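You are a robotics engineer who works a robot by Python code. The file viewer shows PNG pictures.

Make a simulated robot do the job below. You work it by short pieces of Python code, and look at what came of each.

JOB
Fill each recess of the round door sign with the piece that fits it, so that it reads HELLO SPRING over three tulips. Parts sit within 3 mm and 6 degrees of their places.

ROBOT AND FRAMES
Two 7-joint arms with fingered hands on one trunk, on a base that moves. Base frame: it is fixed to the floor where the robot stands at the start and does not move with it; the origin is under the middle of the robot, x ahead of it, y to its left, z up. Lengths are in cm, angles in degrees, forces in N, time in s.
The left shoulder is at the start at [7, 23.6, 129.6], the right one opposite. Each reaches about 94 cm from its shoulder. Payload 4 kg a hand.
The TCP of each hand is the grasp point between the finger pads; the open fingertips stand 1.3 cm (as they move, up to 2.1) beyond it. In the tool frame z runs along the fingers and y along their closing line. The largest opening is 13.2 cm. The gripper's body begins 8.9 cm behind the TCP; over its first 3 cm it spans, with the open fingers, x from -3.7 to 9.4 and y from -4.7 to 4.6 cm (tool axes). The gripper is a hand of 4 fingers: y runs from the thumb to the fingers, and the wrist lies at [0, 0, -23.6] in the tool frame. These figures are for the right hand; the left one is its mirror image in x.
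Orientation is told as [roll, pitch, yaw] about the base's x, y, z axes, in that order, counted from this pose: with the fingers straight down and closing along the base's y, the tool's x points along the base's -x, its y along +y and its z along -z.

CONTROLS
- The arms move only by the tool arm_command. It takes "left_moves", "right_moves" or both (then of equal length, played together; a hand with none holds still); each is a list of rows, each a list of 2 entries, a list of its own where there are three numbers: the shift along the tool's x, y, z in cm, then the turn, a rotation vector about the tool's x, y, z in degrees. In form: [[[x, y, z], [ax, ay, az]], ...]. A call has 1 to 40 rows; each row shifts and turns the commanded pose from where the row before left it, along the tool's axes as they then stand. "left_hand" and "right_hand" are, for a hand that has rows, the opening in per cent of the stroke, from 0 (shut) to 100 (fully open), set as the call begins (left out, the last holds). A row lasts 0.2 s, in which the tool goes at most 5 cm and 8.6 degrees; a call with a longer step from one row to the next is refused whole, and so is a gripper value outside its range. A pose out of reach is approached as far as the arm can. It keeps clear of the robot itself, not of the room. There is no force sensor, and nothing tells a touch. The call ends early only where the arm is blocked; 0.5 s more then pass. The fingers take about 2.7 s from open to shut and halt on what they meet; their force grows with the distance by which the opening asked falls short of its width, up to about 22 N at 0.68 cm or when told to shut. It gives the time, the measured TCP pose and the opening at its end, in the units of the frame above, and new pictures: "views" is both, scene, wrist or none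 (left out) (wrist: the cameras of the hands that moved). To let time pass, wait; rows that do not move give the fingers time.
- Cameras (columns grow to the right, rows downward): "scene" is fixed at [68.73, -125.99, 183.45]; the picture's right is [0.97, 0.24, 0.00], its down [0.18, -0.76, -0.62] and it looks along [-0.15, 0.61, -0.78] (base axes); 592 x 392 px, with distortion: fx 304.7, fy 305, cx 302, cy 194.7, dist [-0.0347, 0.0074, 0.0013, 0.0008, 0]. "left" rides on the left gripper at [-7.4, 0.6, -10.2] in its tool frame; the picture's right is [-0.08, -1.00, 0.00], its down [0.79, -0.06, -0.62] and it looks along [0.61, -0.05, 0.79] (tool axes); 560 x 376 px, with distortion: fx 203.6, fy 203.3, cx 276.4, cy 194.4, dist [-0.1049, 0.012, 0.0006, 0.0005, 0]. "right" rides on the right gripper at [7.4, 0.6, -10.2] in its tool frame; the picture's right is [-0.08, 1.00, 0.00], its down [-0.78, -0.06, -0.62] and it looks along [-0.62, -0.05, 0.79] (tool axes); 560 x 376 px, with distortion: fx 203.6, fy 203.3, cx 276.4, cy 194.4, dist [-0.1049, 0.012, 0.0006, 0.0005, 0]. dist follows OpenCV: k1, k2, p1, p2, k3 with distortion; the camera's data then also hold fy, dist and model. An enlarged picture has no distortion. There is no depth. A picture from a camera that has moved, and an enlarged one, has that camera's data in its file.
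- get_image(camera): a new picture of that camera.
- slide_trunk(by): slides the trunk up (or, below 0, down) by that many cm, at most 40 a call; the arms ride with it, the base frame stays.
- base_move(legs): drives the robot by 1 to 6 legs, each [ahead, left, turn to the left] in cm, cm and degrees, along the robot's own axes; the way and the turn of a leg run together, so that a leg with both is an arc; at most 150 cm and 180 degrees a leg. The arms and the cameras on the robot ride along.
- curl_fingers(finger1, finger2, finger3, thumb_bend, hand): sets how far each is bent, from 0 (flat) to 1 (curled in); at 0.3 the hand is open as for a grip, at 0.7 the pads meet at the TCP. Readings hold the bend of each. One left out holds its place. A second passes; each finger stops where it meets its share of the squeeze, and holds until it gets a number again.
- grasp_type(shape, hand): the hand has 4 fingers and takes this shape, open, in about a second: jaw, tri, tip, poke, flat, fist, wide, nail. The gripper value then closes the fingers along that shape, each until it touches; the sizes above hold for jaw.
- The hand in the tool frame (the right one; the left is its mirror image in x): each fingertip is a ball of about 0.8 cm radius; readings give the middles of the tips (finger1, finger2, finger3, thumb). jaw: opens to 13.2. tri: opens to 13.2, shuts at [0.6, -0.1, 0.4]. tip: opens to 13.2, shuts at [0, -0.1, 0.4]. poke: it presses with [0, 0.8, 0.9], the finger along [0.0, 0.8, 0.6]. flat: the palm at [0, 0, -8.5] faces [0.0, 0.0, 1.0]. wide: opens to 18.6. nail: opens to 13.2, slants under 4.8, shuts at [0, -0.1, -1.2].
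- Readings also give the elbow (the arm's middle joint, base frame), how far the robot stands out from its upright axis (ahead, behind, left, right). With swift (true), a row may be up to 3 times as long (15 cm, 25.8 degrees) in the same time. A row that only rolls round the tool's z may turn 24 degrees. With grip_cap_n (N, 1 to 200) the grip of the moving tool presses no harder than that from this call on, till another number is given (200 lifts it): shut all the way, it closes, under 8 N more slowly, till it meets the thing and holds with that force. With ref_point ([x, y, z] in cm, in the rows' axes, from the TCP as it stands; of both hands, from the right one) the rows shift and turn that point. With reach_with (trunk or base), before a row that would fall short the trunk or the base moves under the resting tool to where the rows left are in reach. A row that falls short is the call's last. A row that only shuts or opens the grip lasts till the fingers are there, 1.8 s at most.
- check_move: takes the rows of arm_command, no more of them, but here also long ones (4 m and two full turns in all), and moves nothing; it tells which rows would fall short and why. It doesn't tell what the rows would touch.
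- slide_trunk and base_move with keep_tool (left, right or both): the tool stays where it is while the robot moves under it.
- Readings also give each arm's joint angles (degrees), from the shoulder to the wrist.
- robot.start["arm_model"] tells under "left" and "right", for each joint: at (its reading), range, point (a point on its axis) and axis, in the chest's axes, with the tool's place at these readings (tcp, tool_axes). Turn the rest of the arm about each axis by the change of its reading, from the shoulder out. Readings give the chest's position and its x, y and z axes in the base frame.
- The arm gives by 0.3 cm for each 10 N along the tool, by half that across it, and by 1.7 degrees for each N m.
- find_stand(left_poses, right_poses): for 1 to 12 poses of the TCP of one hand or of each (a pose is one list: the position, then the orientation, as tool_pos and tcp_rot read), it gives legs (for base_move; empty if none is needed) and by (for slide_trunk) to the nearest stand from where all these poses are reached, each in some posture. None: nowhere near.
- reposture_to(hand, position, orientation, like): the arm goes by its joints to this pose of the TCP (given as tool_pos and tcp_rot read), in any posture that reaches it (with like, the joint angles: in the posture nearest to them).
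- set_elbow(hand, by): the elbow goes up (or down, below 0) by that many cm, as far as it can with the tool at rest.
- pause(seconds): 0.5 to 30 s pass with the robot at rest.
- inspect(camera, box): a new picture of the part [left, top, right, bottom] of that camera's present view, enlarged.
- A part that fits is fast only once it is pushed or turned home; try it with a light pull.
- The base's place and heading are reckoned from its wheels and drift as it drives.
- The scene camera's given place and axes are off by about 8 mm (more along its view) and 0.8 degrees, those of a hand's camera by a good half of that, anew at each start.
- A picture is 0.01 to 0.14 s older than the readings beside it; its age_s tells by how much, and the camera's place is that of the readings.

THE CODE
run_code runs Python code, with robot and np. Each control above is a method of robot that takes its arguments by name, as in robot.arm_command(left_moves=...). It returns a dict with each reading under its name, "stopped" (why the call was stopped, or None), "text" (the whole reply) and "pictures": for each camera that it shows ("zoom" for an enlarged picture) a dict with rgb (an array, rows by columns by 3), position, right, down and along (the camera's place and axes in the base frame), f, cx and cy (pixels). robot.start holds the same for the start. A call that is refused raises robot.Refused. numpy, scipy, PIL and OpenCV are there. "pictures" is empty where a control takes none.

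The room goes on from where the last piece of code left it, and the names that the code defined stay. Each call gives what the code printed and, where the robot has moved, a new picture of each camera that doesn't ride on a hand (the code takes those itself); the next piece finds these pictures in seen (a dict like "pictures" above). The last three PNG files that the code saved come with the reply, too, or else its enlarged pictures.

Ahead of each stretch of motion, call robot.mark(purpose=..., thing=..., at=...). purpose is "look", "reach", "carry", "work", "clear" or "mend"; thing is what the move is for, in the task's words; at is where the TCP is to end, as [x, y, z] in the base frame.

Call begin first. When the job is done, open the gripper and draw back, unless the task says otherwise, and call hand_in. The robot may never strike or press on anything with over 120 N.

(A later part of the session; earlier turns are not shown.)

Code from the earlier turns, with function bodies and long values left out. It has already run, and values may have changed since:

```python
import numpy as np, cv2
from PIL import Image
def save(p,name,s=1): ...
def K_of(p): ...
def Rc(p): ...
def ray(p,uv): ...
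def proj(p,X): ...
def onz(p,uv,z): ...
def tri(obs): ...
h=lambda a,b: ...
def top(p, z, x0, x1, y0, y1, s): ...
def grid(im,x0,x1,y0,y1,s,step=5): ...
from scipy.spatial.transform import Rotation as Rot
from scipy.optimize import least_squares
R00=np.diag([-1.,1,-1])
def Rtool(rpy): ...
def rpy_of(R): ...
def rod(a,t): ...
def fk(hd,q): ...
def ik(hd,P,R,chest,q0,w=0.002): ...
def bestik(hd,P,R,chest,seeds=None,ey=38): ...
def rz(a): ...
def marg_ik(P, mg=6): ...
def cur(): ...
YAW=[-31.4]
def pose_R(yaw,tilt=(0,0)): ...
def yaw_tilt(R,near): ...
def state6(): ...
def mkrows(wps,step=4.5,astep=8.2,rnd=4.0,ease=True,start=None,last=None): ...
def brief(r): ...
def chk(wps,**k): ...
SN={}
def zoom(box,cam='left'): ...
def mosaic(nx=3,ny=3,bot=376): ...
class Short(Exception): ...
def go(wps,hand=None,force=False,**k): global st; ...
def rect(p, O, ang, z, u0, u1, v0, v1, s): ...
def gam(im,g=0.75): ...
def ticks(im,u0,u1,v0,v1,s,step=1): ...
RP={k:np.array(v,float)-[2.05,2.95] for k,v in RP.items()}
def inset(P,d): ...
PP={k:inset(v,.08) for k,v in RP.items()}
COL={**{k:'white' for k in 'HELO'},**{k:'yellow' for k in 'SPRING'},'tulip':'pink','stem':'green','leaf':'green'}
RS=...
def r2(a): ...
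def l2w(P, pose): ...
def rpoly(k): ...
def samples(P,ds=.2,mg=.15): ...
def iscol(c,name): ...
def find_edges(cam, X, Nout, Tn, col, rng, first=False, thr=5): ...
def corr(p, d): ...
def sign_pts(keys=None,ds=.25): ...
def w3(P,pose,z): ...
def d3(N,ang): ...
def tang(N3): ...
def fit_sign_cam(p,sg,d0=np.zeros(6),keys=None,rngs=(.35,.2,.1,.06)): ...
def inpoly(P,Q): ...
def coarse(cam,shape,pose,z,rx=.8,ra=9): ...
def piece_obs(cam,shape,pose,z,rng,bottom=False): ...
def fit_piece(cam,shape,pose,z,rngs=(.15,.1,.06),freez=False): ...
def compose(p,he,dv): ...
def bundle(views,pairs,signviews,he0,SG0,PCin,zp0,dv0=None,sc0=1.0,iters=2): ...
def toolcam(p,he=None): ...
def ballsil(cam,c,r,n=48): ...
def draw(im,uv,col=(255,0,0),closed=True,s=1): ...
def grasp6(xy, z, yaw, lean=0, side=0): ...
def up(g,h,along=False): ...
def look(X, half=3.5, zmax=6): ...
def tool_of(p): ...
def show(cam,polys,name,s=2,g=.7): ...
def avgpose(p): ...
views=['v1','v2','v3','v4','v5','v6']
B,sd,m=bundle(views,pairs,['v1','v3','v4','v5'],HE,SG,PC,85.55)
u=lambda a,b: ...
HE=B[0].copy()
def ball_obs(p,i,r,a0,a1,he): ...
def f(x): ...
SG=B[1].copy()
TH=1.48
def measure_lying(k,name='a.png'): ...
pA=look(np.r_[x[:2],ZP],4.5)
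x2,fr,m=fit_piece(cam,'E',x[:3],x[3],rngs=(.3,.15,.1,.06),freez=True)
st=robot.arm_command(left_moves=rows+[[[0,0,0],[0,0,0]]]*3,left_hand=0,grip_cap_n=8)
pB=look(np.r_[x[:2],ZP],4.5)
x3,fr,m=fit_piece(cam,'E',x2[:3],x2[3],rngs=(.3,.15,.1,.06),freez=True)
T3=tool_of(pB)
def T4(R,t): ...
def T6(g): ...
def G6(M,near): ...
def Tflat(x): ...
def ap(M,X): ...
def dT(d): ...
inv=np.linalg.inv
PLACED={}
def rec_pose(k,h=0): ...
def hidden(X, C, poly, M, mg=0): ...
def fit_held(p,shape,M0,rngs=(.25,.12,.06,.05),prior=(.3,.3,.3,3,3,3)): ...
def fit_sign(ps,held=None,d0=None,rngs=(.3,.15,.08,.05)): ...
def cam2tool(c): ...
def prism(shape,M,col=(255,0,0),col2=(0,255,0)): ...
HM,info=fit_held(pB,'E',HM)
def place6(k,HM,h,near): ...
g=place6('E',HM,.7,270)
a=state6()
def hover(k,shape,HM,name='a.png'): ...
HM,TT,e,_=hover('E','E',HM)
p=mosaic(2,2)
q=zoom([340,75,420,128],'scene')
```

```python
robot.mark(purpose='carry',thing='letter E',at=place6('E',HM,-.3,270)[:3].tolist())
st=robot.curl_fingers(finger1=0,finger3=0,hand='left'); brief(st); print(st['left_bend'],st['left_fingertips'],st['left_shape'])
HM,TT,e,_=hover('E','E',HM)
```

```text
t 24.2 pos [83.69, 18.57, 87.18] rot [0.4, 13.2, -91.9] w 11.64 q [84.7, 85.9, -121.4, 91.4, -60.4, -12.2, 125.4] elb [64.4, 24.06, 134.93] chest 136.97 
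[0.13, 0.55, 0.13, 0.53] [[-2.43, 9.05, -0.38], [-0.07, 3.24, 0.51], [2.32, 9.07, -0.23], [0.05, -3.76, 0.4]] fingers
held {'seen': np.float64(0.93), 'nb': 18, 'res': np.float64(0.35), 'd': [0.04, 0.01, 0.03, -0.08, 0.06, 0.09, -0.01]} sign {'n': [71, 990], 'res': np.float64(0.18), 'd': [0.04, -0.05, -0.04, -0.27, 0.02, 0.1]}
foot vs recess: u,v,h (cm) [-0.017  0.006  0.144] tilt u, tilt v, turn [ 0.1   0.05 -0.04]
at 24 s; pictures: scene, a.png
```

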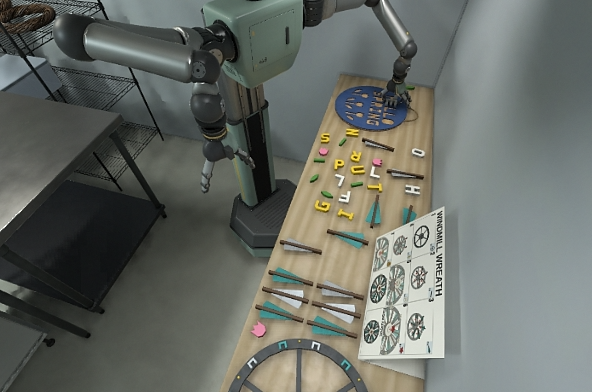

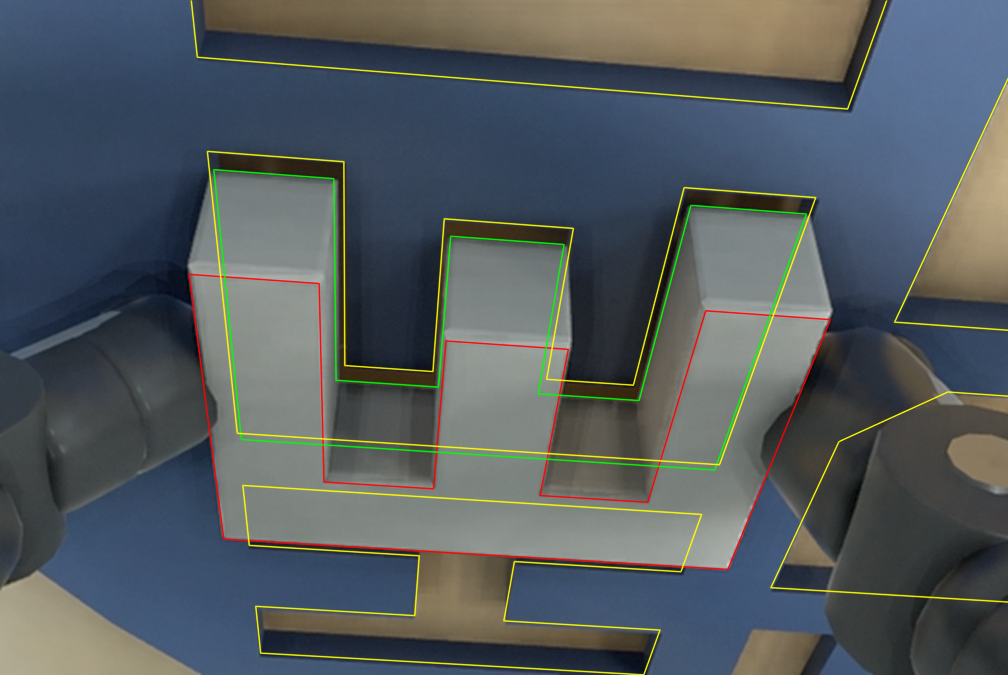

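```python
go([place6('E',HM,-.27,YAW[0])],start=TT,step=.25,ease=False); print(st['left_bend'],st['left_fingertips'])
HM,TT,e,_=hover('E','E',HM)
```

```text
t 25.1 pos [83.59, 18.62, 87.06] rot [0.2, 13.2, -92.0] w 12.4 q [84.3, 85.4, -121.5, 90.8, -60.2, -11.9, 125.5] elb [64.62, 24.23, 134.87] chest 136.96 
[0.06, 0.55, 0.06, 0.53] [[-2.35, 9.85, -0.94], [0.0, 3.17, 0.53], [2.27, 9.68, -0.89], [0.05, -3.76, 0.4]]
held {'seen': np.float64(0.94), 'nb': 17, 'res': np.float64(0.34), 'd': [-0.03, -0.03, -0.02, 0.05, -0.02, -0.07, 0.0]} sign {'n': [80, 998], 'res': np.float64(0.18), 'd': [0.07, -0.11, -0.05, -0.34, 0.05, 0.06]}
foot vs recess: u,v,h (cm) [-0.012  0.01  -0.002] tilt u, tilt v, turn [ 0.    0.12 -0.11]
at 25 s; pictures: scene, a.png
```

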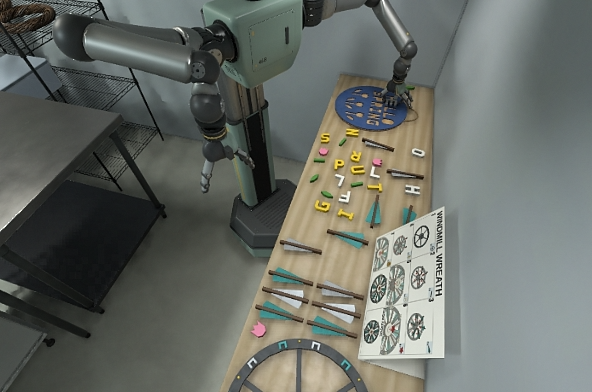

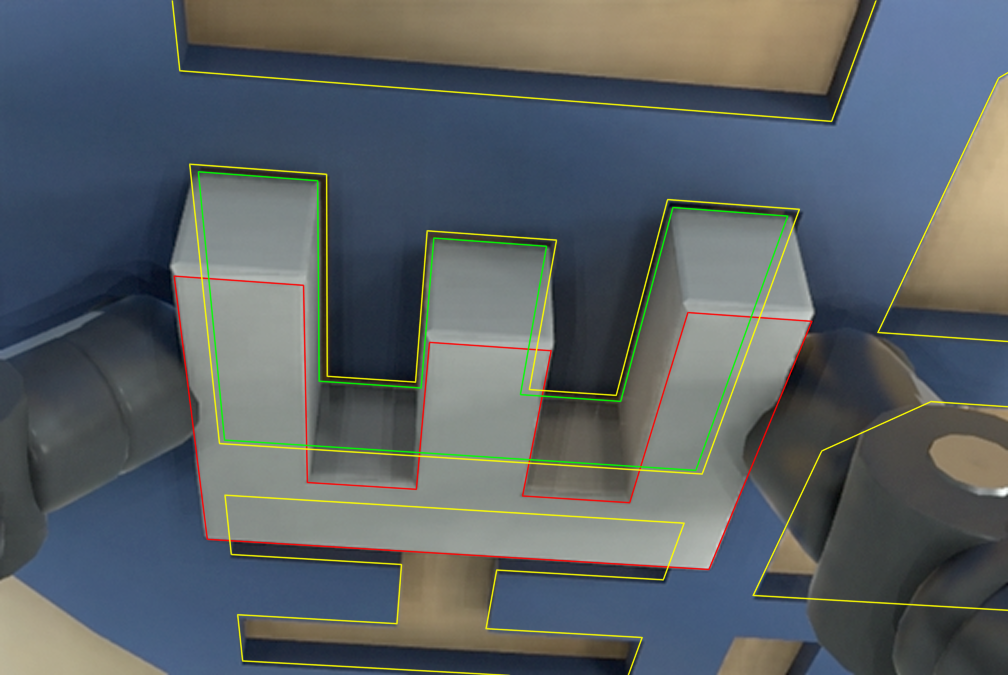

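```python
p1,p2,i1,i2=_
cam=corr(corr(p1,HE),np.array(i2['d']))
Mx=T6(TT)@HM; c=proj(corr(robot.get_image(camera='left')['pictures']['left'],HE),[Mx[:3,3]-[0,0,.8]])[0]; print(c)
z_=[zoom([c[0]-56+dx,c[1]-42,c[0]+8+dx,c[1]+1]) for dx in(0,46)]
print(z_[0]['f'])
Image.fromarray(np.vstack([cv2.resize(gam(z['rgb'],.6),None,fx=2.2,fy=2.2,interpolation=cv2.INTER_CUBIC) for z in z_])).save('a.png')
```

```text
[281.28280495 176.84394125]
1735.8
at 25 s; pictures: a.png
```

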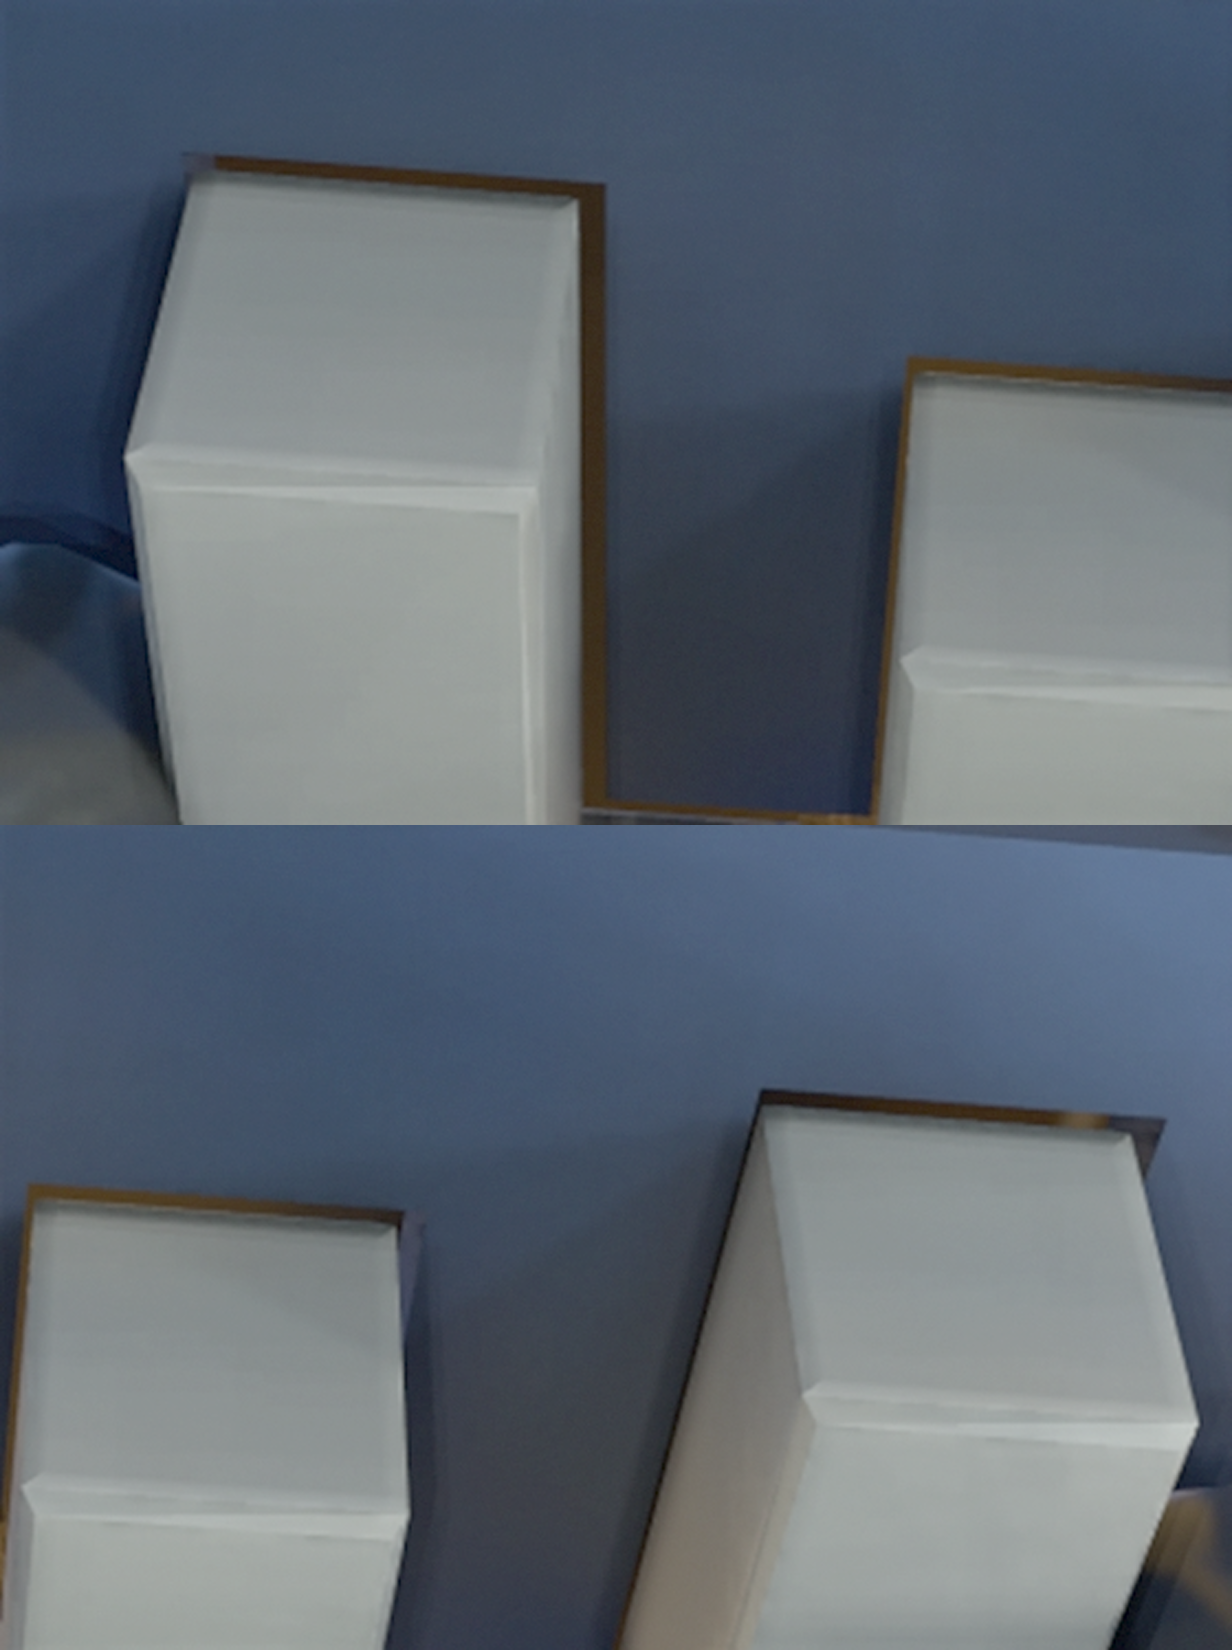

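```python
robot.mark(purpose='clear',thing='letter E',at=TT[:3].tolist())
g=TT.copy(); g[2]+=.15
rows,Q=mkrows([g],start=TT)
st=robot.arm_command(left_moves=rows+[[[0,0,0],[0,0,0]]]*2,left_hand=50); brief(st); print(st['left_shape'],st['left_bend'],st['left_fingertips'])
HM2,TT2,e,_=hover('E','E',HM); print(TT2-TT)
```

```text
t 26.2 pos [83.62, 18.48, 86.99] rot [0.5, 13.2, -92.0] w 6.51 q [84.3, 85.5, -121.5, 91.1, -60.0, -12.2, 125.6] elb [64.58, 23.95, 134.86] chest 136.94 
tip [0.04, 0.52, 0.04, 0.49] [[-2.31, 9.94, -0.97], [0.07, 3.8, 0.48], [2.28, 9.98, -1.1], [0.0, -4.51, 0.27]]
held {'seen': np.float64(0.57), 'nb': 23, 'res': np.float64(0.21), 'd': [-0.42, 0.01, -0.32, 0.82, 0.72, -0.3, 0.0]} sign {'n': [74, 997], 'res': np.float64(0.17), 'd': [-0.12, -0.01, -0.0, -0.24, 0.05, 0.01]}
foot vs recess: u,v,h (cm) [-0.365  0.043 -0.388] tilt u, tilt v, turn [ 0.98  0.79 -0.42]
[-0.0119289  -0.0820972  -0.06089295  0.00943183 -0.05834134 -0.15374906]
at 26 s; pictures: scene, a.png
```

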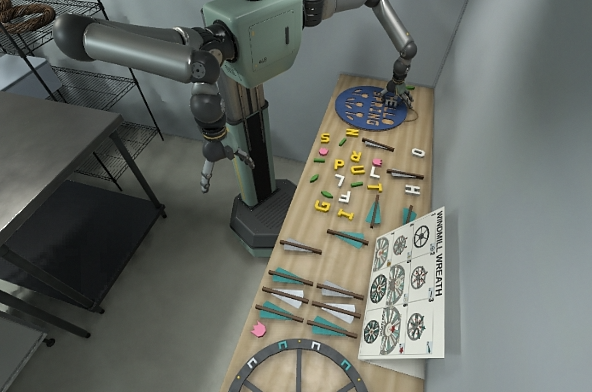

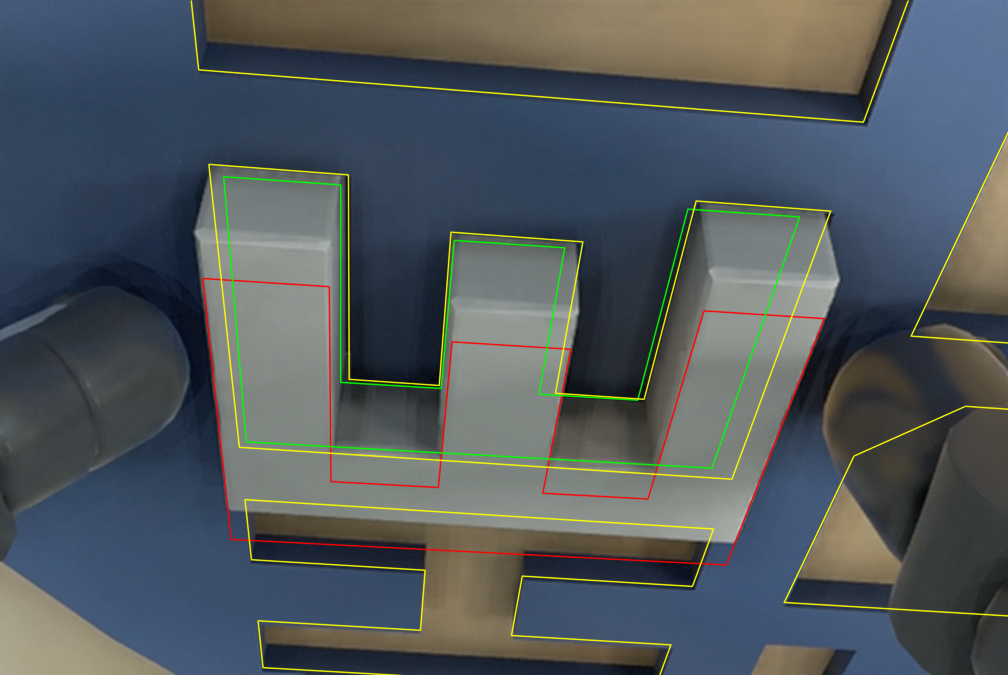

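```python
pS1,pS2,_i1,iS2=_; pC1,pC2,iC2=p1,p2,i2
def edge_model(shape,M,C,par,ds=.08,mg=.22):
    # returns local points, normals, kind (0 far top outline, 1 near foot outline, 2 near top crease)
    c,rt,rb,rc,th=par
    o,n,_=samples(PP[shape],ds,mg); o=o+n*(.08-c); N=np.c_[n,0*o[:,0]]; O=np.c_[o,0*o[:,0]]
    ci=ap(inv(M),C[None])[0]; v=ci-O; al=np.arctan2((v*N).sum(1),v[:,2]); Z=np.array([0,0,1.])
    ca,sa=np.cos(al)[:,None],np.sin(al)[:,None]; m=N*ca-Z*sa
    top_=O-rt*N-rt*Z+rt*m; bot=O-rb*N-(th-rb)*Z+rb*m; cre=O-rc*N
    return np.vstack([top_,bot,cre]),np.vstack([N,N,N]),np.repeat([0,1,2],len(O)),np.tile(al,3)
def edge_obs(cam,shape,M,par,rng,sink=None):
    X,N,kind,al=edge_model(shape,M,cam['position'],par)
    use=np.where(kind==0,al<0,np.where(kind==1,al>0,al>.25))
    use&=~((kind==1)&hidden(ap(M,X+N*.1),cam['position'],PP[shape],M))
    if sink: use&=kind!=1
    Xw=ap(M,X); Nw=N@M[:3,:3].T; Tw=tang(N)@M[:3,:3].T
    uv=np.zeros((len(X),2)); ni=uv.copy(); ok=np.zeros(len(X),bool)
    for kk in(0,1,2):
        m=use&(kind==kk)
        if m.sum()<2: continue
        uv[m],ni[m],ok[m],ppc=find_edges2(cam,Xw[m],Nw[m],Tw[m],COL[shape],rng+(.04 if kk==2 else 0),kk)
    return ok,uv,ni,kind
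def find_edges2(cam,X,Nout,Tn,col,rng,kind):
    img=cam['_f']; c=proj(cam,X); t=proj(cam,X+.02*Tn)-c; t/=np.linalg.norm(t,axis=1)[:,None]+1e-12
    n=np.c_[t[:,1],-t[:,0]]; dn=(proj(cam,X+.02*Nout)-c)/.02; n*=np.sign((dn*n).sum(1))[:,None]; ppc=(dn*n).sum(1)
    pp=np.median(cam['f']/np.linalg.norm(X-cam['position'],axis=1)); r=max(rng*pp,2.); k=max(3,int(.1*pp*2)); M=int(r+k/2+5)
    ts=np.arange(-M,M+.01,.5); prof=0
    for o in range(-3,4):
        q=(c+o*t)[:,None,:]+ts[None,:,None]*n[:,None,:]
        prof=prof+cv2.remap(img,q[...,0].astype(np.float32),q[...,1].astype(np.float32),cv2.INTER_LINEAR)/7
    g=np.zeros(prof.shape[:2]); g[:,2:-2]=np.linalg.norm(prof[:,4:]-prof[:,:-4],axis=2)
    pk=np.zeros_like(g,bool); pk[:,1:-1]=(g[:,1:-1]>=g[:,:-2])&(g[:,1:-1]>g[:,2:])
    ic=iscol(prof,col); ins=np.zeros_like(pk); ins[:,k:]=ic[:,:-k]; out=np.zeros_like(pk); out[:,:-k]=ic[:,k:]
    pk&=(abs(ts)[None]<=r)&ins&(g>(4 if kind==2 else 14))
    if kind==2: pk&=out
    j=np.argmax(g*pk*np.exp(-.5*(ts[None]/r)**2),1); ok=pk.any(1); j=j.clip(3,len(ts)-4); ii=np.arange(len(j))
    w=np.stack([g[ii,j+a] for a in range(-3,4)],1); w=np.maximum(w-.5*w[:,3:4],0)
    tt=ts[j]+.5*(w*np.arange(-3,4)).sum(1)/(w.sum(1)+1e-9)
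    H,W=img.shape[:2]; ok&=(c[:,0]>M)&(c[:,0]<W-M)&(c[:,1]>M)&(c[:,1]<H-M)
    return c+tt[:,None]*n,n,ok,ppc
KW=np.array([1,.7,.15])
def calib(sets,par):
    # sets: (cameras, shape, M0, fixed height?, sunk?)
    x=np.r_[par,np.zeros(6*len(sets))]
    for rng in(.1,.06,.04):
        D=[]
        for i,(cams,sh,M0,fx,sk) in enumerate(sets):
            for cam in cams: D.append((i,cam,edge_obs(cam,sh,M0@dT(x[5+6*i:11+6*i]),x[:5],rng,sk)))
        def f(x,raw=False):
            r=[];ks=[]
            for i,cam,(ok,uv,ni,kind) in D:
                M=sets[i][2]@dT(x[5+6*i:11+6*i]); X=edge_model(sets[i][1],M,cam['position'],x[:5])[0]
                r.append(((proj(cam,ap(M,X[ok]))-uv[ok])*ni[ok]).sum(1)*1000/cam['f']*(1 if raw else KW[kind[ok]])); ks.append(kind[ok])
            if raw: return np.concatenate(r),np.concatenate(ks)
            for i,s_ in enumerate(sets):
                if s_[3] is not None: r.append([((s_[2]@dT(x[5+6*i:11+6*i]))[2,3]-x[4]-s_[3])*300])
            return np.concatenate(r)
        s=least_squares(f,x,loss='soft_l1',f_scale=.5); x=s.x
    r,ks=f(x,True); print([(k,(ks==k).sum(),np.median(r[ks==k]).round(2),np.median(abs(r[ks==k])).round(2)) for k in range(3)])
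    return x[:5],[s_[2]@dT(x[5+6*i:11+6*i]) for i,s_ in enumerate(sets)]
dC=np.array(fit_sign([pC1,pC2],('E',HM))[0]); camsC=[corr(corr(p,HE),dC) for p in [pC1]+z_]
dS=np.array(fit_sign([pS1,pS2],('E',HM))[0]); camsS=[corr(corr(pS1,HE),dS)]
def err(k,M,th):
    s,u,v,a=RS[k]; F=T4(rz(SG[2]+a-90),np.r_[l2w([[u,v]],SG)[0],SG[3]])
    e=inv(F)@M@T4(np.eye(3),[0,0,-th]); return np.r_[e[:3,3],np.degrees(Rot.from_matrix(e[:3,:3]).as_rotvec())]
for fx in (None,SG[3]):
    par,Ms=calib([(camsC,'E',Tflat(rec_pose('E',0)),fx,False),(camsS,'E',Tflat(rec_pose('E',-.4)),None,True)],[.05,.1,.1,.05,1.5])
    print(par.round(3),[err('E',M,par[4]).round(3) for M in Ms])
```

```text
[(0, np.int64(358), np.float64(-0.03), np.float64(0.16)), (1, np.int64(165), np.float64(0.02), np.float64(0.21)), (2, np.int64(138), np.float64(0.09), np.float64(1.69))]
[ 0.056 -0.049  0.02   0.074  1.41 ] [array([-0.068,  0.013, -0.028, -0.074,  0.903, -0.089]), array([ 0.015,  0.025, -0.436,  0.062,  0.526, -0.313])]
[(0, np.int64(358), np.float64(-0.03), np.float64(0.16)), (1, np.int64(165), np.float64(0.01), np.float64(0.2)), (2, np.int64(137), np.float64(0.09), np.float64(1.71))]
[ 0.056 -0.045 -0.017  0.072  1.386] [array([-0.065,  0.014,  0.   , -0.067,  0.898, -0.093]), array([ 0.019,  0.025, -0.409,  0.069,  0.532, -0.317])]
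at 26 s; pictures: none, as the robot has not moved
```

```python
def edge_model(shape,M,C,par,ds=.08,mg=.22):
    c,et,eb,rc,th=par
    o,n,_=samples(PP[shape],ds,mg); o=o+n*(.08-c); N=np.c_[n,0*o[:,0]]; O=np.c_[o,0*o[:,0]]
    ci=ap(inv(M),C[None])[0]; v=ci-O; al=np.arctan2((v*N).sum(1),v[:,2]); Z=np.array([0,0,1.])
    m=N*np.cos(al)[:,None]-Z*np.sin(al)[:,None]
    return np.vstack([O-et*m,O-th*Z-eb*m,O-rc*N]),np.vstack([N,N,N]),np.repeat([0,1,2],len(O)),np.tile(al,3)
def calib(sets,par,pw):
    x=np.r_[par,np.zeros(6*len(sets))]
    for rng in(.1,.06,.04):
        D=[]
        for i,(cams,sh,M0,fx,sk,tw) in enumerate(sets):
            for cam in cams: D.append((i,cam,edge_obs(cam,sh,M0@dT(x[5+6*i:11+6*i]),x[:5],rng,sk)))
        def f(x,raw=False):
            r=[];ks=[]
            for i,cam,(ok,uv,ni,kind) in D:
                M=sets[i][2]@dT(x[5+6*i:11+6*i]); X=edge_model(sets[i][1],M,cam['position'],x[:5])[0]
                r.append(((proj(cam,ap(M,X[ok]))-uv[ok])*ni[ok]).sum(1)*1000/cam['f']*(1 if raw else KW[kind[ok]])); ks.append(kind[ok])
            if raw: return np.concatenate(r),np.concatenate(ks)
            for i,s_ in enumerate(sets):
                if s_[3] is not None: r.append([((s_[2]@dT(x[5+6*i:11+6*i]))[2,3]-x[4]-s_[3])*1000])
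                r.append(x[8+6*i:10+6*i]*s_[5])
            r.append((x[:5]-par)*pw)
            return np.concatenate(r)
        s=least_squares(f,x,loss='soft_l1',f_scale=.5); x=s.x
    r,ks=f(x,True); print([(k,int((ks==k).sum()),float(np.median(r[ks==k]).round(2)),float(np.median(abs(r[ks==k])).round(2))) for k in range(3)])
    return x[:5],[s_[2]@dT(x[5+6*i:11+6*i]) for i,s_ in enumerate(sets)]
camsA=[corr(pA,HE)]
for fx,pw in ((None,[0,0,0,0,0]),(SG[3],[0,0,0,0,0]),(None,[0,3000,0,0,0]),(SG[3],[0,3000,0,0,0])):
    par,Ms=calib([(camsC,'E',Tflat(rec_pose('E',0)),fx,False,0),(camsS,'E',Tflat(rec_pose('E',-.4)),None,True,100),(camsA,'E',Tflat(x2),None,False,20)],[.05,0,.01,.05,1.45],np.array(pw))
    print(par.round(3),[err('E',M,par[4]).round(3) for M in Ms[:2]],Ms[2][:3,3].round(3))
cam=camsC[1]; P_=np.c_[inset(RP['E'],par[0]),np.zeros(12)]
im=[show(c,[(ap(Ms[0],P_),(255,0,0)),(ap(Ms[0],P_-[0,0,par[4]]),(0,255,0)),(w3(rpoly('E'),SG,SG[3]),(255,255,0))],'a.png',2.2,.6) for c in camsC[1:]]
Image.fromarray(np.vstack(im)).save('a.png')
```

```text
[(0, 495, -0.02, 0.19), (1, 202, 0.02, 0.27), (2, 166, -0.23, 1.5)]
[ 0.142 -0.089 -0.091 -0.005  1.323] [array([-0.025,  0.012,  0.07 , -0.108,  0.696, -0.057]), array([ 0.052,  0.024, -0.337,  0.   ,  0.001, -0.225])] [63.865 38.771 85.242]
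[(0, 494, -0.03, 0.2), (1, 202, 0.04, 0.24), (2, 163, 0.18, 1.76)]
[ 0.064 -0.009 -0.008  0.036  1.415] [array([-0.053,  0.013,  0.   , -0.085,  0.704, -0.075]), array([ 0.025,  0.024, -0.407,  0.   ,  0.001, -0.23 ])] [63.864 38.795 85.265]
[(0, 494, -0.04, 0.2), (1, 203, 0.02, 0.25), (2, 163, 0.03, 1.74)]
[ 0.058 -0.    -0.003  0.04   1.41 ] [array([-0.043,  0.014,  0.017, -0.065,  0.803, -0.094]), array([ 0.028,  0.024, -0.393,  0.001,  0.001, -0.23 ])] [63.864 38.793 85.273]
[(0, 494, -0.04, 0.2), (1, 203, 0.03, 0.24), (2, 164, 0.16, 1.76)]
[ 0.057 -0.    -0.001  0.039  1.421] [array([-0.052,  0.013,  0.   , -0.077,  0.725, -0.083]), array([ 0.024,  0.024, -0.408,  0.   ,  0.001, -0.234])] [63.864 38.796 85.269]
at 26 s; pictures: a.png
```

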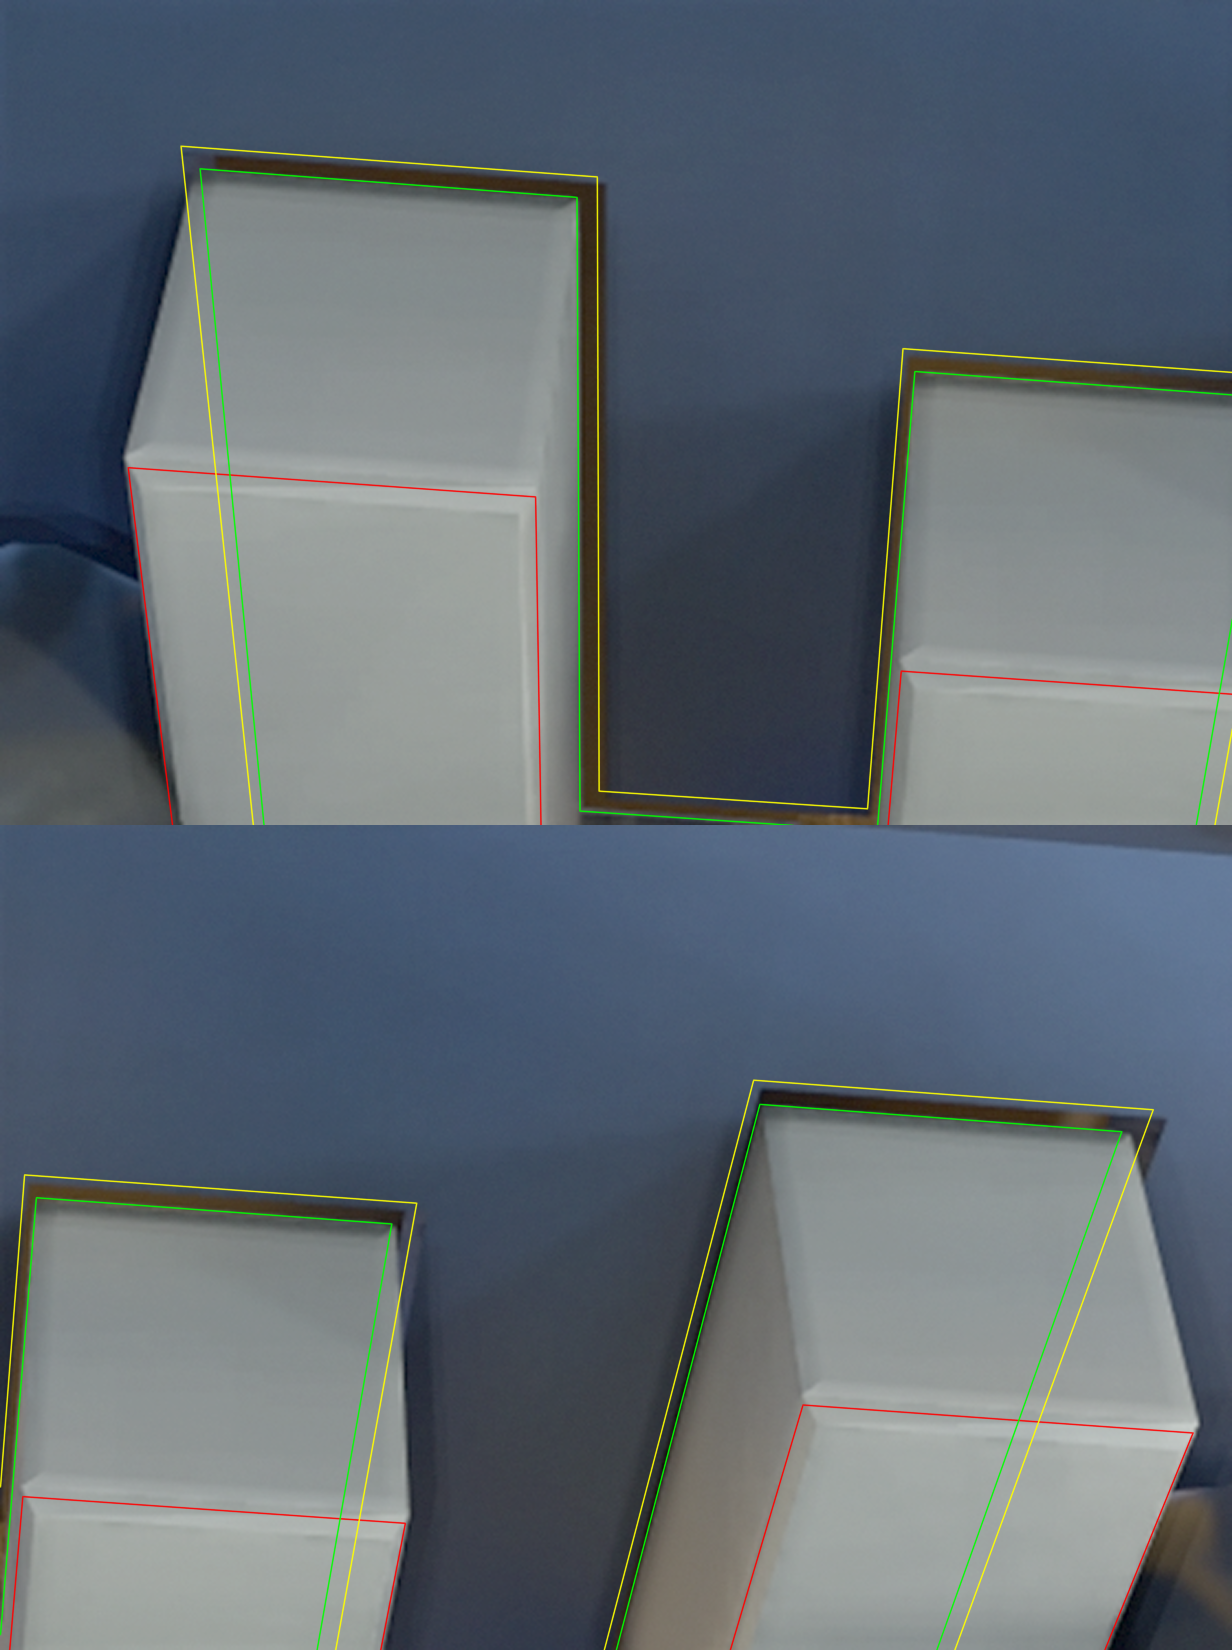

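```python
boxes=[[225,135,289,178],[226,136,290,179],[240,130,330,190],[220,120,350,207],[221,123,352,210],[180,100,400,248],[130,60,440,268],[60,30,500,326],[0,0,560,376],[220,120,350,207]]
Z=[zoom(b) for b in boxes]
def warp_to(z,f,x0,y0,w,h_):
    s=z['f']/f; M=np.array([[s,0,z['cx']+x0*z['f']],[0,s,z['cy']+y0*z['f']]])
    return cv2.warpAffine(z['rgb'].astype(np.float32).mean(2),M,(w,h_),flags=cv2.INTER_CUBIC|cv2.WARP_INVERSE_MAP)
W0=[cv2.GaussianBlur(warp_to(z,1000,(243-276.4)/203.6,(140-194.4)/203.6,200,165),(0,0),4) for z in Z]
for b,z,w in zip(boxes,Z,W0):
    _c,Mw=cv2.findTransformECC(W0[3],w,np.eye(2,3,dtype=np.float32),cv2.MOTION_TRANSLATION,(3,200,1e-7),None,1)
    print(b,z['f'],z['cx'],z['cy'],z.get('fy'),z['rgb'].shape,'shift in native px',(Mw[:,2]*.2036).round(3), 'pos',z['position'],z['along'])
```

```text
[225, 135, 289, 178] 1735.8 448.7 515.9 None (375, 560, 3) shift in native px [ 0.108 -0.125] pos [83.68  8.97 95.15] [-0.0153  0.7796 -0.6261]
[226, 136, 290, 179] 1735.8 439.9 506.7 None (375, 560, 3) shift in native px [ 0.098 -0.109] pos [83.68  8.97 95.15] [-0.0153  0.7796 -0.6261]
[240, 130, 330, 190] 1245.4 226.1 402.2 None (375, 560, 3) shift in native px [ 0.058 -0.03 ] pos [83.68  8.97 95.15] [-0.0153  0.7796 -0.6261]
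[220, 120, 350, 207] 853.9 242.4 321.6 None (375, 560, 3) shift in native px [-0.  0.] pos [83.68  8.97 95.15] [-0.0153  0.7796 -0.6261]
[221, 123, 352, 210] 848.4 235.8 308.1 None (375, 560, 3) shift in native px [-0.014 -0.012] pos [83.68  8.97 95.15] [-0.0153  0.7796 -0.6261]
[180, 100, 400, 248] 485.4 243.3 241.2 None (375, 560, 3) shift in native px [-0.03 -0.21] pos [83.68  8.97 95.15] [-0.0153  0.7796 -0.6261]
[130, 60, 440, 268] 324.5 262.6 246.2 None (375, 560, 3) shift in native px [-0.02  -0.443] pos [83.68  8.97 95.15] [-0.0153  0.7796 -0.6261]
[60, 30, 500, 326] 206.3 275.4 211.4 None (375, 560, 3) shift in native px [-0.103 -0.742] pos [83.68  8.97 95.15] [-0.0153  0.7796 -0.6261]
[0, 0, 560, 376] 156.2 277.6 194.8 None (375, 560, 3) shift in native px [-0.464 -0.867] pos [83.68  8.97 95.15] [-0.0153  0.7796 -0.6261]
[220, 120, 350, 207] 853.9 242.4 321.6 None (375, 560, 3) shift in native px [0. 0.] pos [83.68  8.97 95.15] [-0.0153  0.7796 -0.6261]
at 26 s; pictures: 168_zoom.png, 169_zoom.png, 170_zoom.png
```

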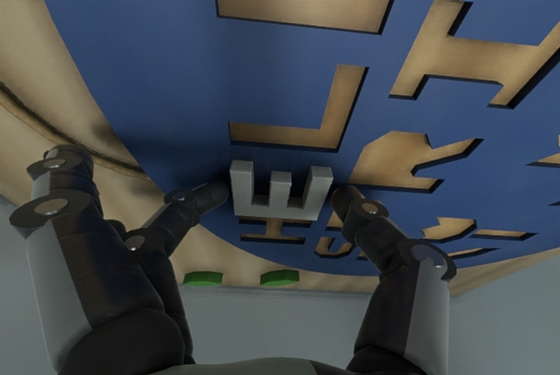

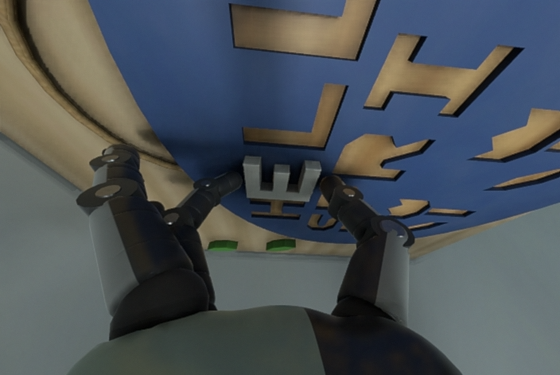

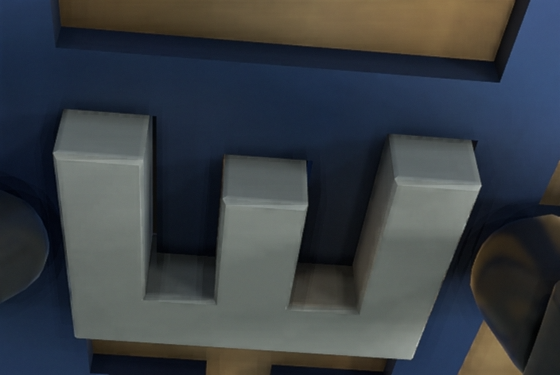

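```python
boxes=[[330,20,480,121],[340,110,470,197],[200,0,380,121],[300,10,520,158],[180,0,500,215],[100,0,560,309],[0,0,560,376],[360,120,450,180]]
Z=[zoom(b) for b in boxes]+[robot.get_image(camera='left')['pictures']['left']]
PLACED['E']=True
o,n,kk=sign_pts(ds=.12); X=w3(o,SG,SG[3]); N=d3(n,SG[2]); m_=kk!='E'; X=X[m_]; N=N[m_]
D=[]
for z in Z:
    b=corr(z,HE); c=corr(b,dS); uv,ni,ok,ppc=find_edges(c,X,N,tang(N),'blue',.08,first=True,thr=9); D.append((b,X[ok],uv[ok],ni[ok]))
def f(x,sp=False):
    r=[]
    for i,(b,Xo,uv,ni) in enumerate(D):
        q=proj(corr(b,x[:6]),Xo); a=x[6+5*i:11+5*i]; q=q+a[:2]+(q-[280,187])*a[2:4]/1000
        r.append(((q-uv)*ni).sum(1)+a[4])
    if sp: return r
    return np.concatenate(r+[x[-5:-1]*100,x[:6]*.01])
s=least_squares(f,np.r_[dS,np.zeros(5*len(Z))],loss='cauchy',f_scale=.3)
for i,z in enumerate(Z): print(z['f'],z['cx'],z['cy'],len(D[i][1]),'off px, scale permille, edge bias',s.x[6+5*i:11+5*i].round(2),np.median(abs(f(s.x,True)[i])).round(2))
print(s.x[:6].round(3))
```

```text
537.6 -125.8 573.8 163 off px, scale permille, edge bias [-0.64  0.61 -3.11 -2.46 -0.89] 0.06
729.4 -230.1 355.7 150 off px, scale permille, edge bias [ 0.22  0.84  3.56  0.72 -0.46] 0.08
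506.3 239.6 560.9 111 off px, scale permille, edge bias [-0.11  0.81  1.18 -1.96 -0.53] 0.06
378.3 -33.5 443.4 298 off px, scale permille, edge bias [-0.41  0.31 -0.82 -1.21 -0.55] 0.09
279.2 160.1 342.9 529 off px, scale permille, edge bias [-0.34 -0.03 -0.74 -2.14 -0.28] 0.1
191.4 210.6 237.3 1315 off px, scale permille, edge bias [-0.38 -0.25 -0.61 -1.68 -0.1 ] 0.1
156.2 277.6 194.8 1283 off px, scale permille, edge bias [-0.34 -0.42 -0.83 -1.62 -0.07] 0.1
1066.1 -446.0 442.6 66 off px, scale permille, edge bias [ 0.37  1.57  2.94 -1.02 -0.68] 0.07
203.6 276.4 194.4 1149 off px, scale permille, edge bias [-0.49 -0.19  0.   -0.   -0.09] 0.11
[-0.128  0.011  0.002 -0.116  0.029 -0.035]
at 26 s; pictures: 176_zoom.png, 177_zoom.png, 178_zoom.png
```

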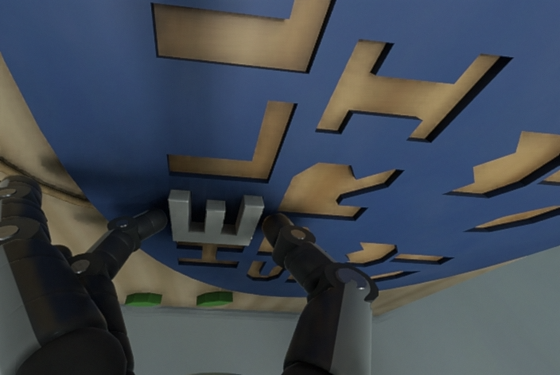

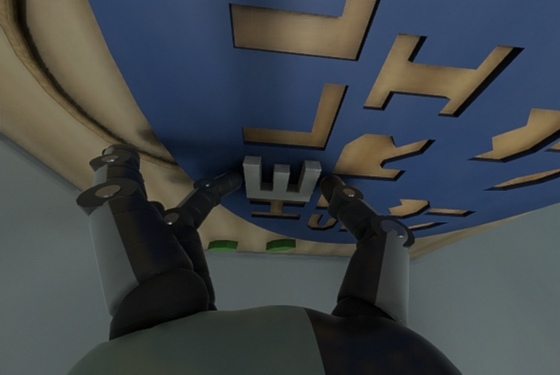

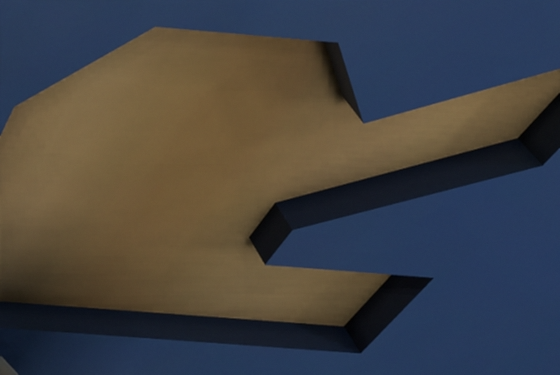

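```python
def fixz(z):
    if not z.get('fixed'): z['cx']-=.5; z['cy']-=.7; z['fixed']=True
    return z
def zoom(box,cam='left'):
    return fixz(robot.inspect(camera=cam,box=[int(round(b)) for b in box])['pictures']['zoom'])
for z in [pC1,pC2,pS1,pS2,pA,pB]+z_: fixz(z)
def fit_sign(ps,held=None,d0=None,rngs=(.3,.15,.08,.05)):
    o,n,kk=sign_pts(ds=.12); o=o+n*.008; X=w3(o,SG,SG[3]); N=d3(n,SG[2]); d=np.zeros(6) if d0 is None else np.array(d0,float)
    base=[corr(p,HE) for p in ps]
    for rng in rngs:
        c0=corr(base[0],d); C=c0['position']; vis=np.ones(len(X),bool)
        for k in PLACED:
            M=Tflat(rec_pose(k,-.4)); near=np.linalg.norm(X[:,:2]-M[:2,3],axis=1)<8
            vis[near]&=~hidden(X[near]-N[near]*.03,C,RP[RS[k][0]],M)
            if len(PLACED)<14: vis&=(kk!=k)
        if held is not None: vis&=~hidden(X,C,PP[held[0]],cam2tool(c0)@held[1],.1)
        D=[]
        for b in base:
            uv,ni,ok,ppc=find_edges(corr(b,d),X[vis],N[vis],tang(N[vis]),'blue',rng,first=rng<.2,thr=9); D.append((b,X[vis][ok],uv[ok],ni[ok],np.where(np.isin(kk[vis][ok],list(PLACED)),.3,1)))
        f=lambda d:np.concatenate([((proj(corr(b,d),x)-uv)*ni).sum(1)*w for b,x,uv,ni,w in D]+[d/[.3,.3,.3,.2,.2,.2]])
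        s=least_squares(f,d,loss='soft_l1' if rng>.1 else 'cauchy',f_scale=.5); d=s.x
    n0=len(D[0][1]); J=s.jac; sd=np.sqrt(np.diag(np.linalg.inv(J.T@J)))*.3
    return d,dict(n=[len(x[1]) for x in D],res=[round(float(np.median(abs(s.fun[:n0]))),2) if n0 else None,round(float(np.median(abs(s.fun[:-6]))),2)],d=d.round(2).tolist())
PLACED.clear()
dC,i_=fit_sign([pC1,pC2]+z_,('E',HM)); print(i_); camsC=[corr(corr(p,HE),dC) for p in [pC1]+z_]
PLACED['E']=True
dS,i_=fit_sign([pS1,pS2]); print(i_); camsS=[corr(corr(pS1,HE),dS)]; camsA=[corr(pA,HE)]
for fx,pw in ((None,[0,3000,0,0,0]),(SG[3],[0,3000,0,0,0])):
    par,Ms=calib([(camsC,'E',Tflat(rec_pose('E',0)),fx,False,0),(camsS,'E',Tflat(rec_pose('E',-.4)),None,True,100),(camsA,'E',Tflat(x2),None,False,20)],[.05,0,.01,.05,1.42],np.array(pw))
    print(par.round(3),[err('E',M,par[4]).round(3) for M in Ms[:2]],Ms[2][:3,3].round(3))
P_=np.c_[inset(RP['E'],par[0]),np.zeros(12)]
im=[show(c,[(ap(Ms[0],P_),(255,0,0)),(ap(Ms[0],P_-[0,0,par[4]]),(0,255,0)),(w3(rpoly('E'),SG,SG[3]),(255,255,0))],'a.png',1.6,.6) for c in camsC[1:]]
Image.fromarray(np.vstack(im)).save('a.png')
show(camsS[0],[(ap(Ms[1],P_),(255,0,0)),(w3(rpoly('E'),SG,SG[3]),(255,255,0))],'b.png',2,.6);
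```

```text
{'n': [113, 1238, 23, 18], 'res': [0.64, 0.24], 'd': [0.06, -0.09, -0.04, -0.14, 0.01, -0.02]}
{'n': [80, 1228], 'res': [0.56, 0.21], 'd': [-0.12, -0.03, 0.02, -0.12, 0.02, -0.02]}
[(0, 495, -0.03, 0.18), (1, 202, -0.03, 0.24), (2, 164, 0.1, 1.81)]
[ 0.057 -0.    -0.003  0.041  1.411] [array([-0.038,  0.029, -0.   ,  0.021,  0.761, -0.033]), array([ 0.036,  0.025, -0.443,  0.001,  0.001, -0.224])] [63.85  38.806 85.285]
[(0, 493, -0.03, 0.18), (1, 202, -0.04, 0.24), (2, 163, 0.15, 1.76)]
[ 0.057 -0.    -0.003  0.041  1.411] [array([-0.038,  0.029,  0.   ,  0.018,  0.755, -0.032]), array([ 0.035,  0.025, -0.443,  0.001,  0.001, -0.226])] [63.85  38.807 85.284]
at 26 s; pictures: a.png, b.png
```

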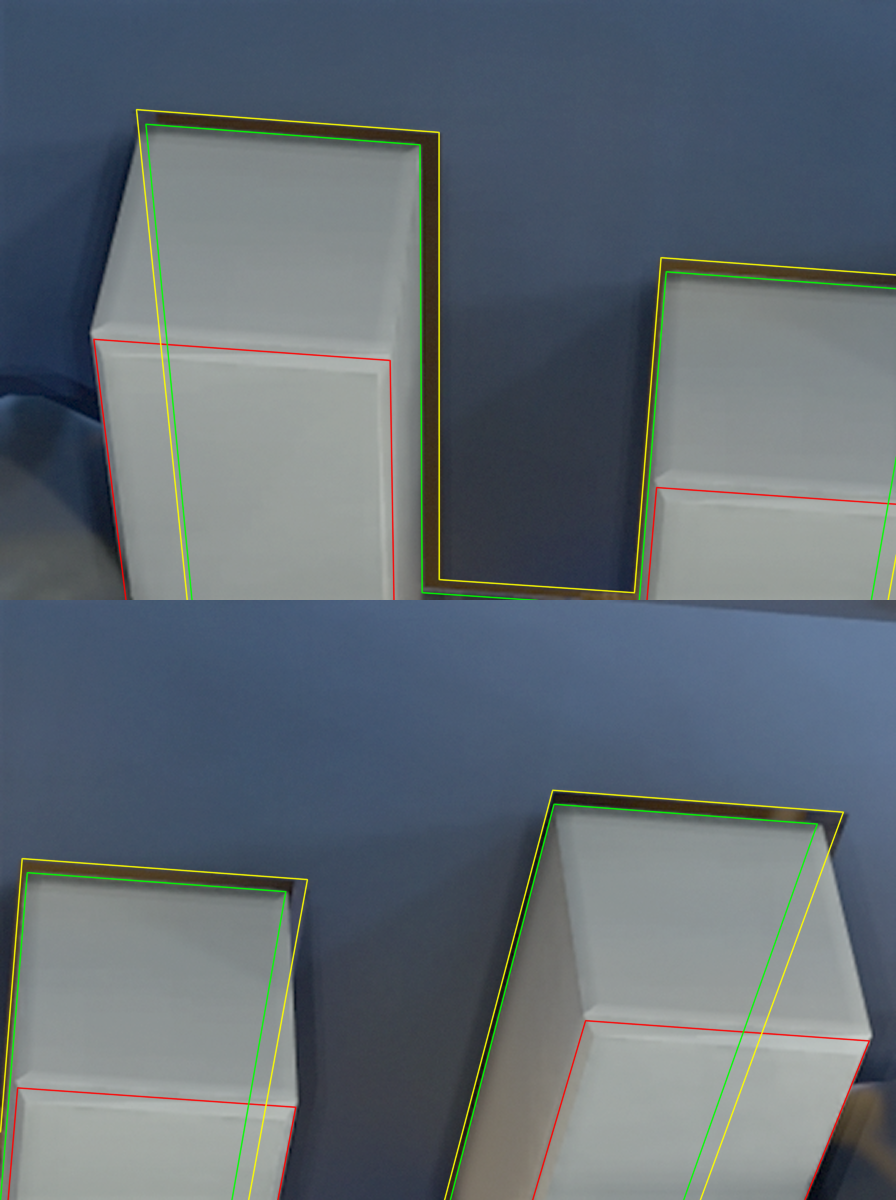

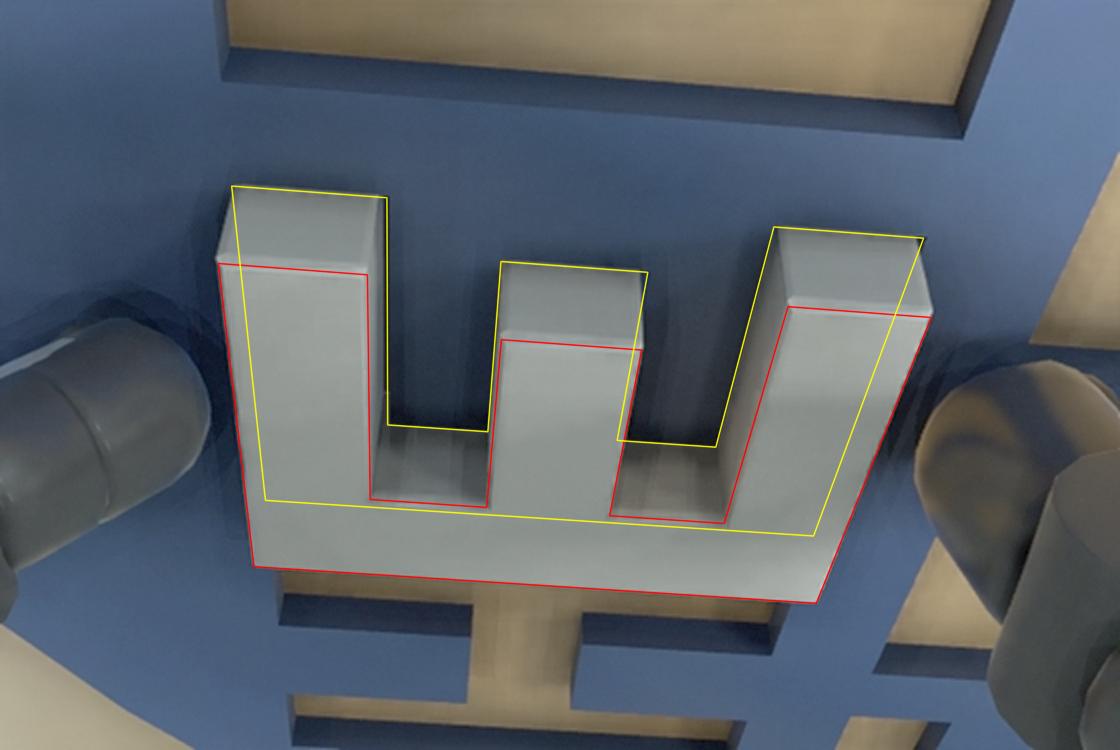

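```python
PAR=np.array([.057,0,0,.06,1.42]); TH=1.42; ZP=85.39; ZT=ZP-TH; HG=1.15
CV={v:compose(SN[v],B[0],B[6][i]) for i,v in enumerate(views)}
s7=lambda a,b:np.array([a,b])/.7
print('blade1 rod near end top',tri([(CV['v2'],s7(661,41)),(CV['v3'],s7(641,407))]))
print('blade2 rod ends',tri([(CV['v2'],s7(981,282)),(CV['v3'],s7(596,592))]),tri([(CV['v2'],s7(1313,147)),(CV['v3'],s7(685,660))]))
print('far table edge v2',onz(CV['v2'],[s7(1400,5),s7(1310,270),s7(1218,530)],ZT).round(1))
print('far table edge v3',onz(CV['v3'],[s7(600,708),s7(900,596),s7(1400,440)],ZT).round(1))
a=(48,106,-72,2,17)
im1=top(CV['v2'],ZP,*a); im2=top(CV['v1'],ZP,*a)
Image.fromarray(grid(gam(im1),*a)).save('a.png'); Image.fromarray(grid(gam(im2),*a)).save('b.png')
c=SN['v3']['rgb'][540:1000,700:1200]; Image.fromarray(cv2.resize(gam(c),None,fx=2,fy=2)).save('c.png')
```

```text
blade1 rod near end top (array([ 71.80523705, -11.70983876,  84.39768887]), [2.2690679388376553, 1.2686776385531633])
blade2 rod ends (array([ 84.88952235, -29.79439874,  83.74550643]), [5.161880147475792, 2.6331594013825286]) (array([102.27888862, -31.21613095,  82.69400835]), [23.36232687404565, 5.791808301689039])
far table edge v2 [[103.8 -25.8  84. ]
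 [103.4 -38.1  84. ]
 [102.4 -62.4  84. ]]
far table edge v3 [[102.9 -46.7  84. ]
 [102.9  -3.9  84. ]
 [106.4  34.7  84. ]]
at 26 s; pictures: a.png, b.png, c.png
```

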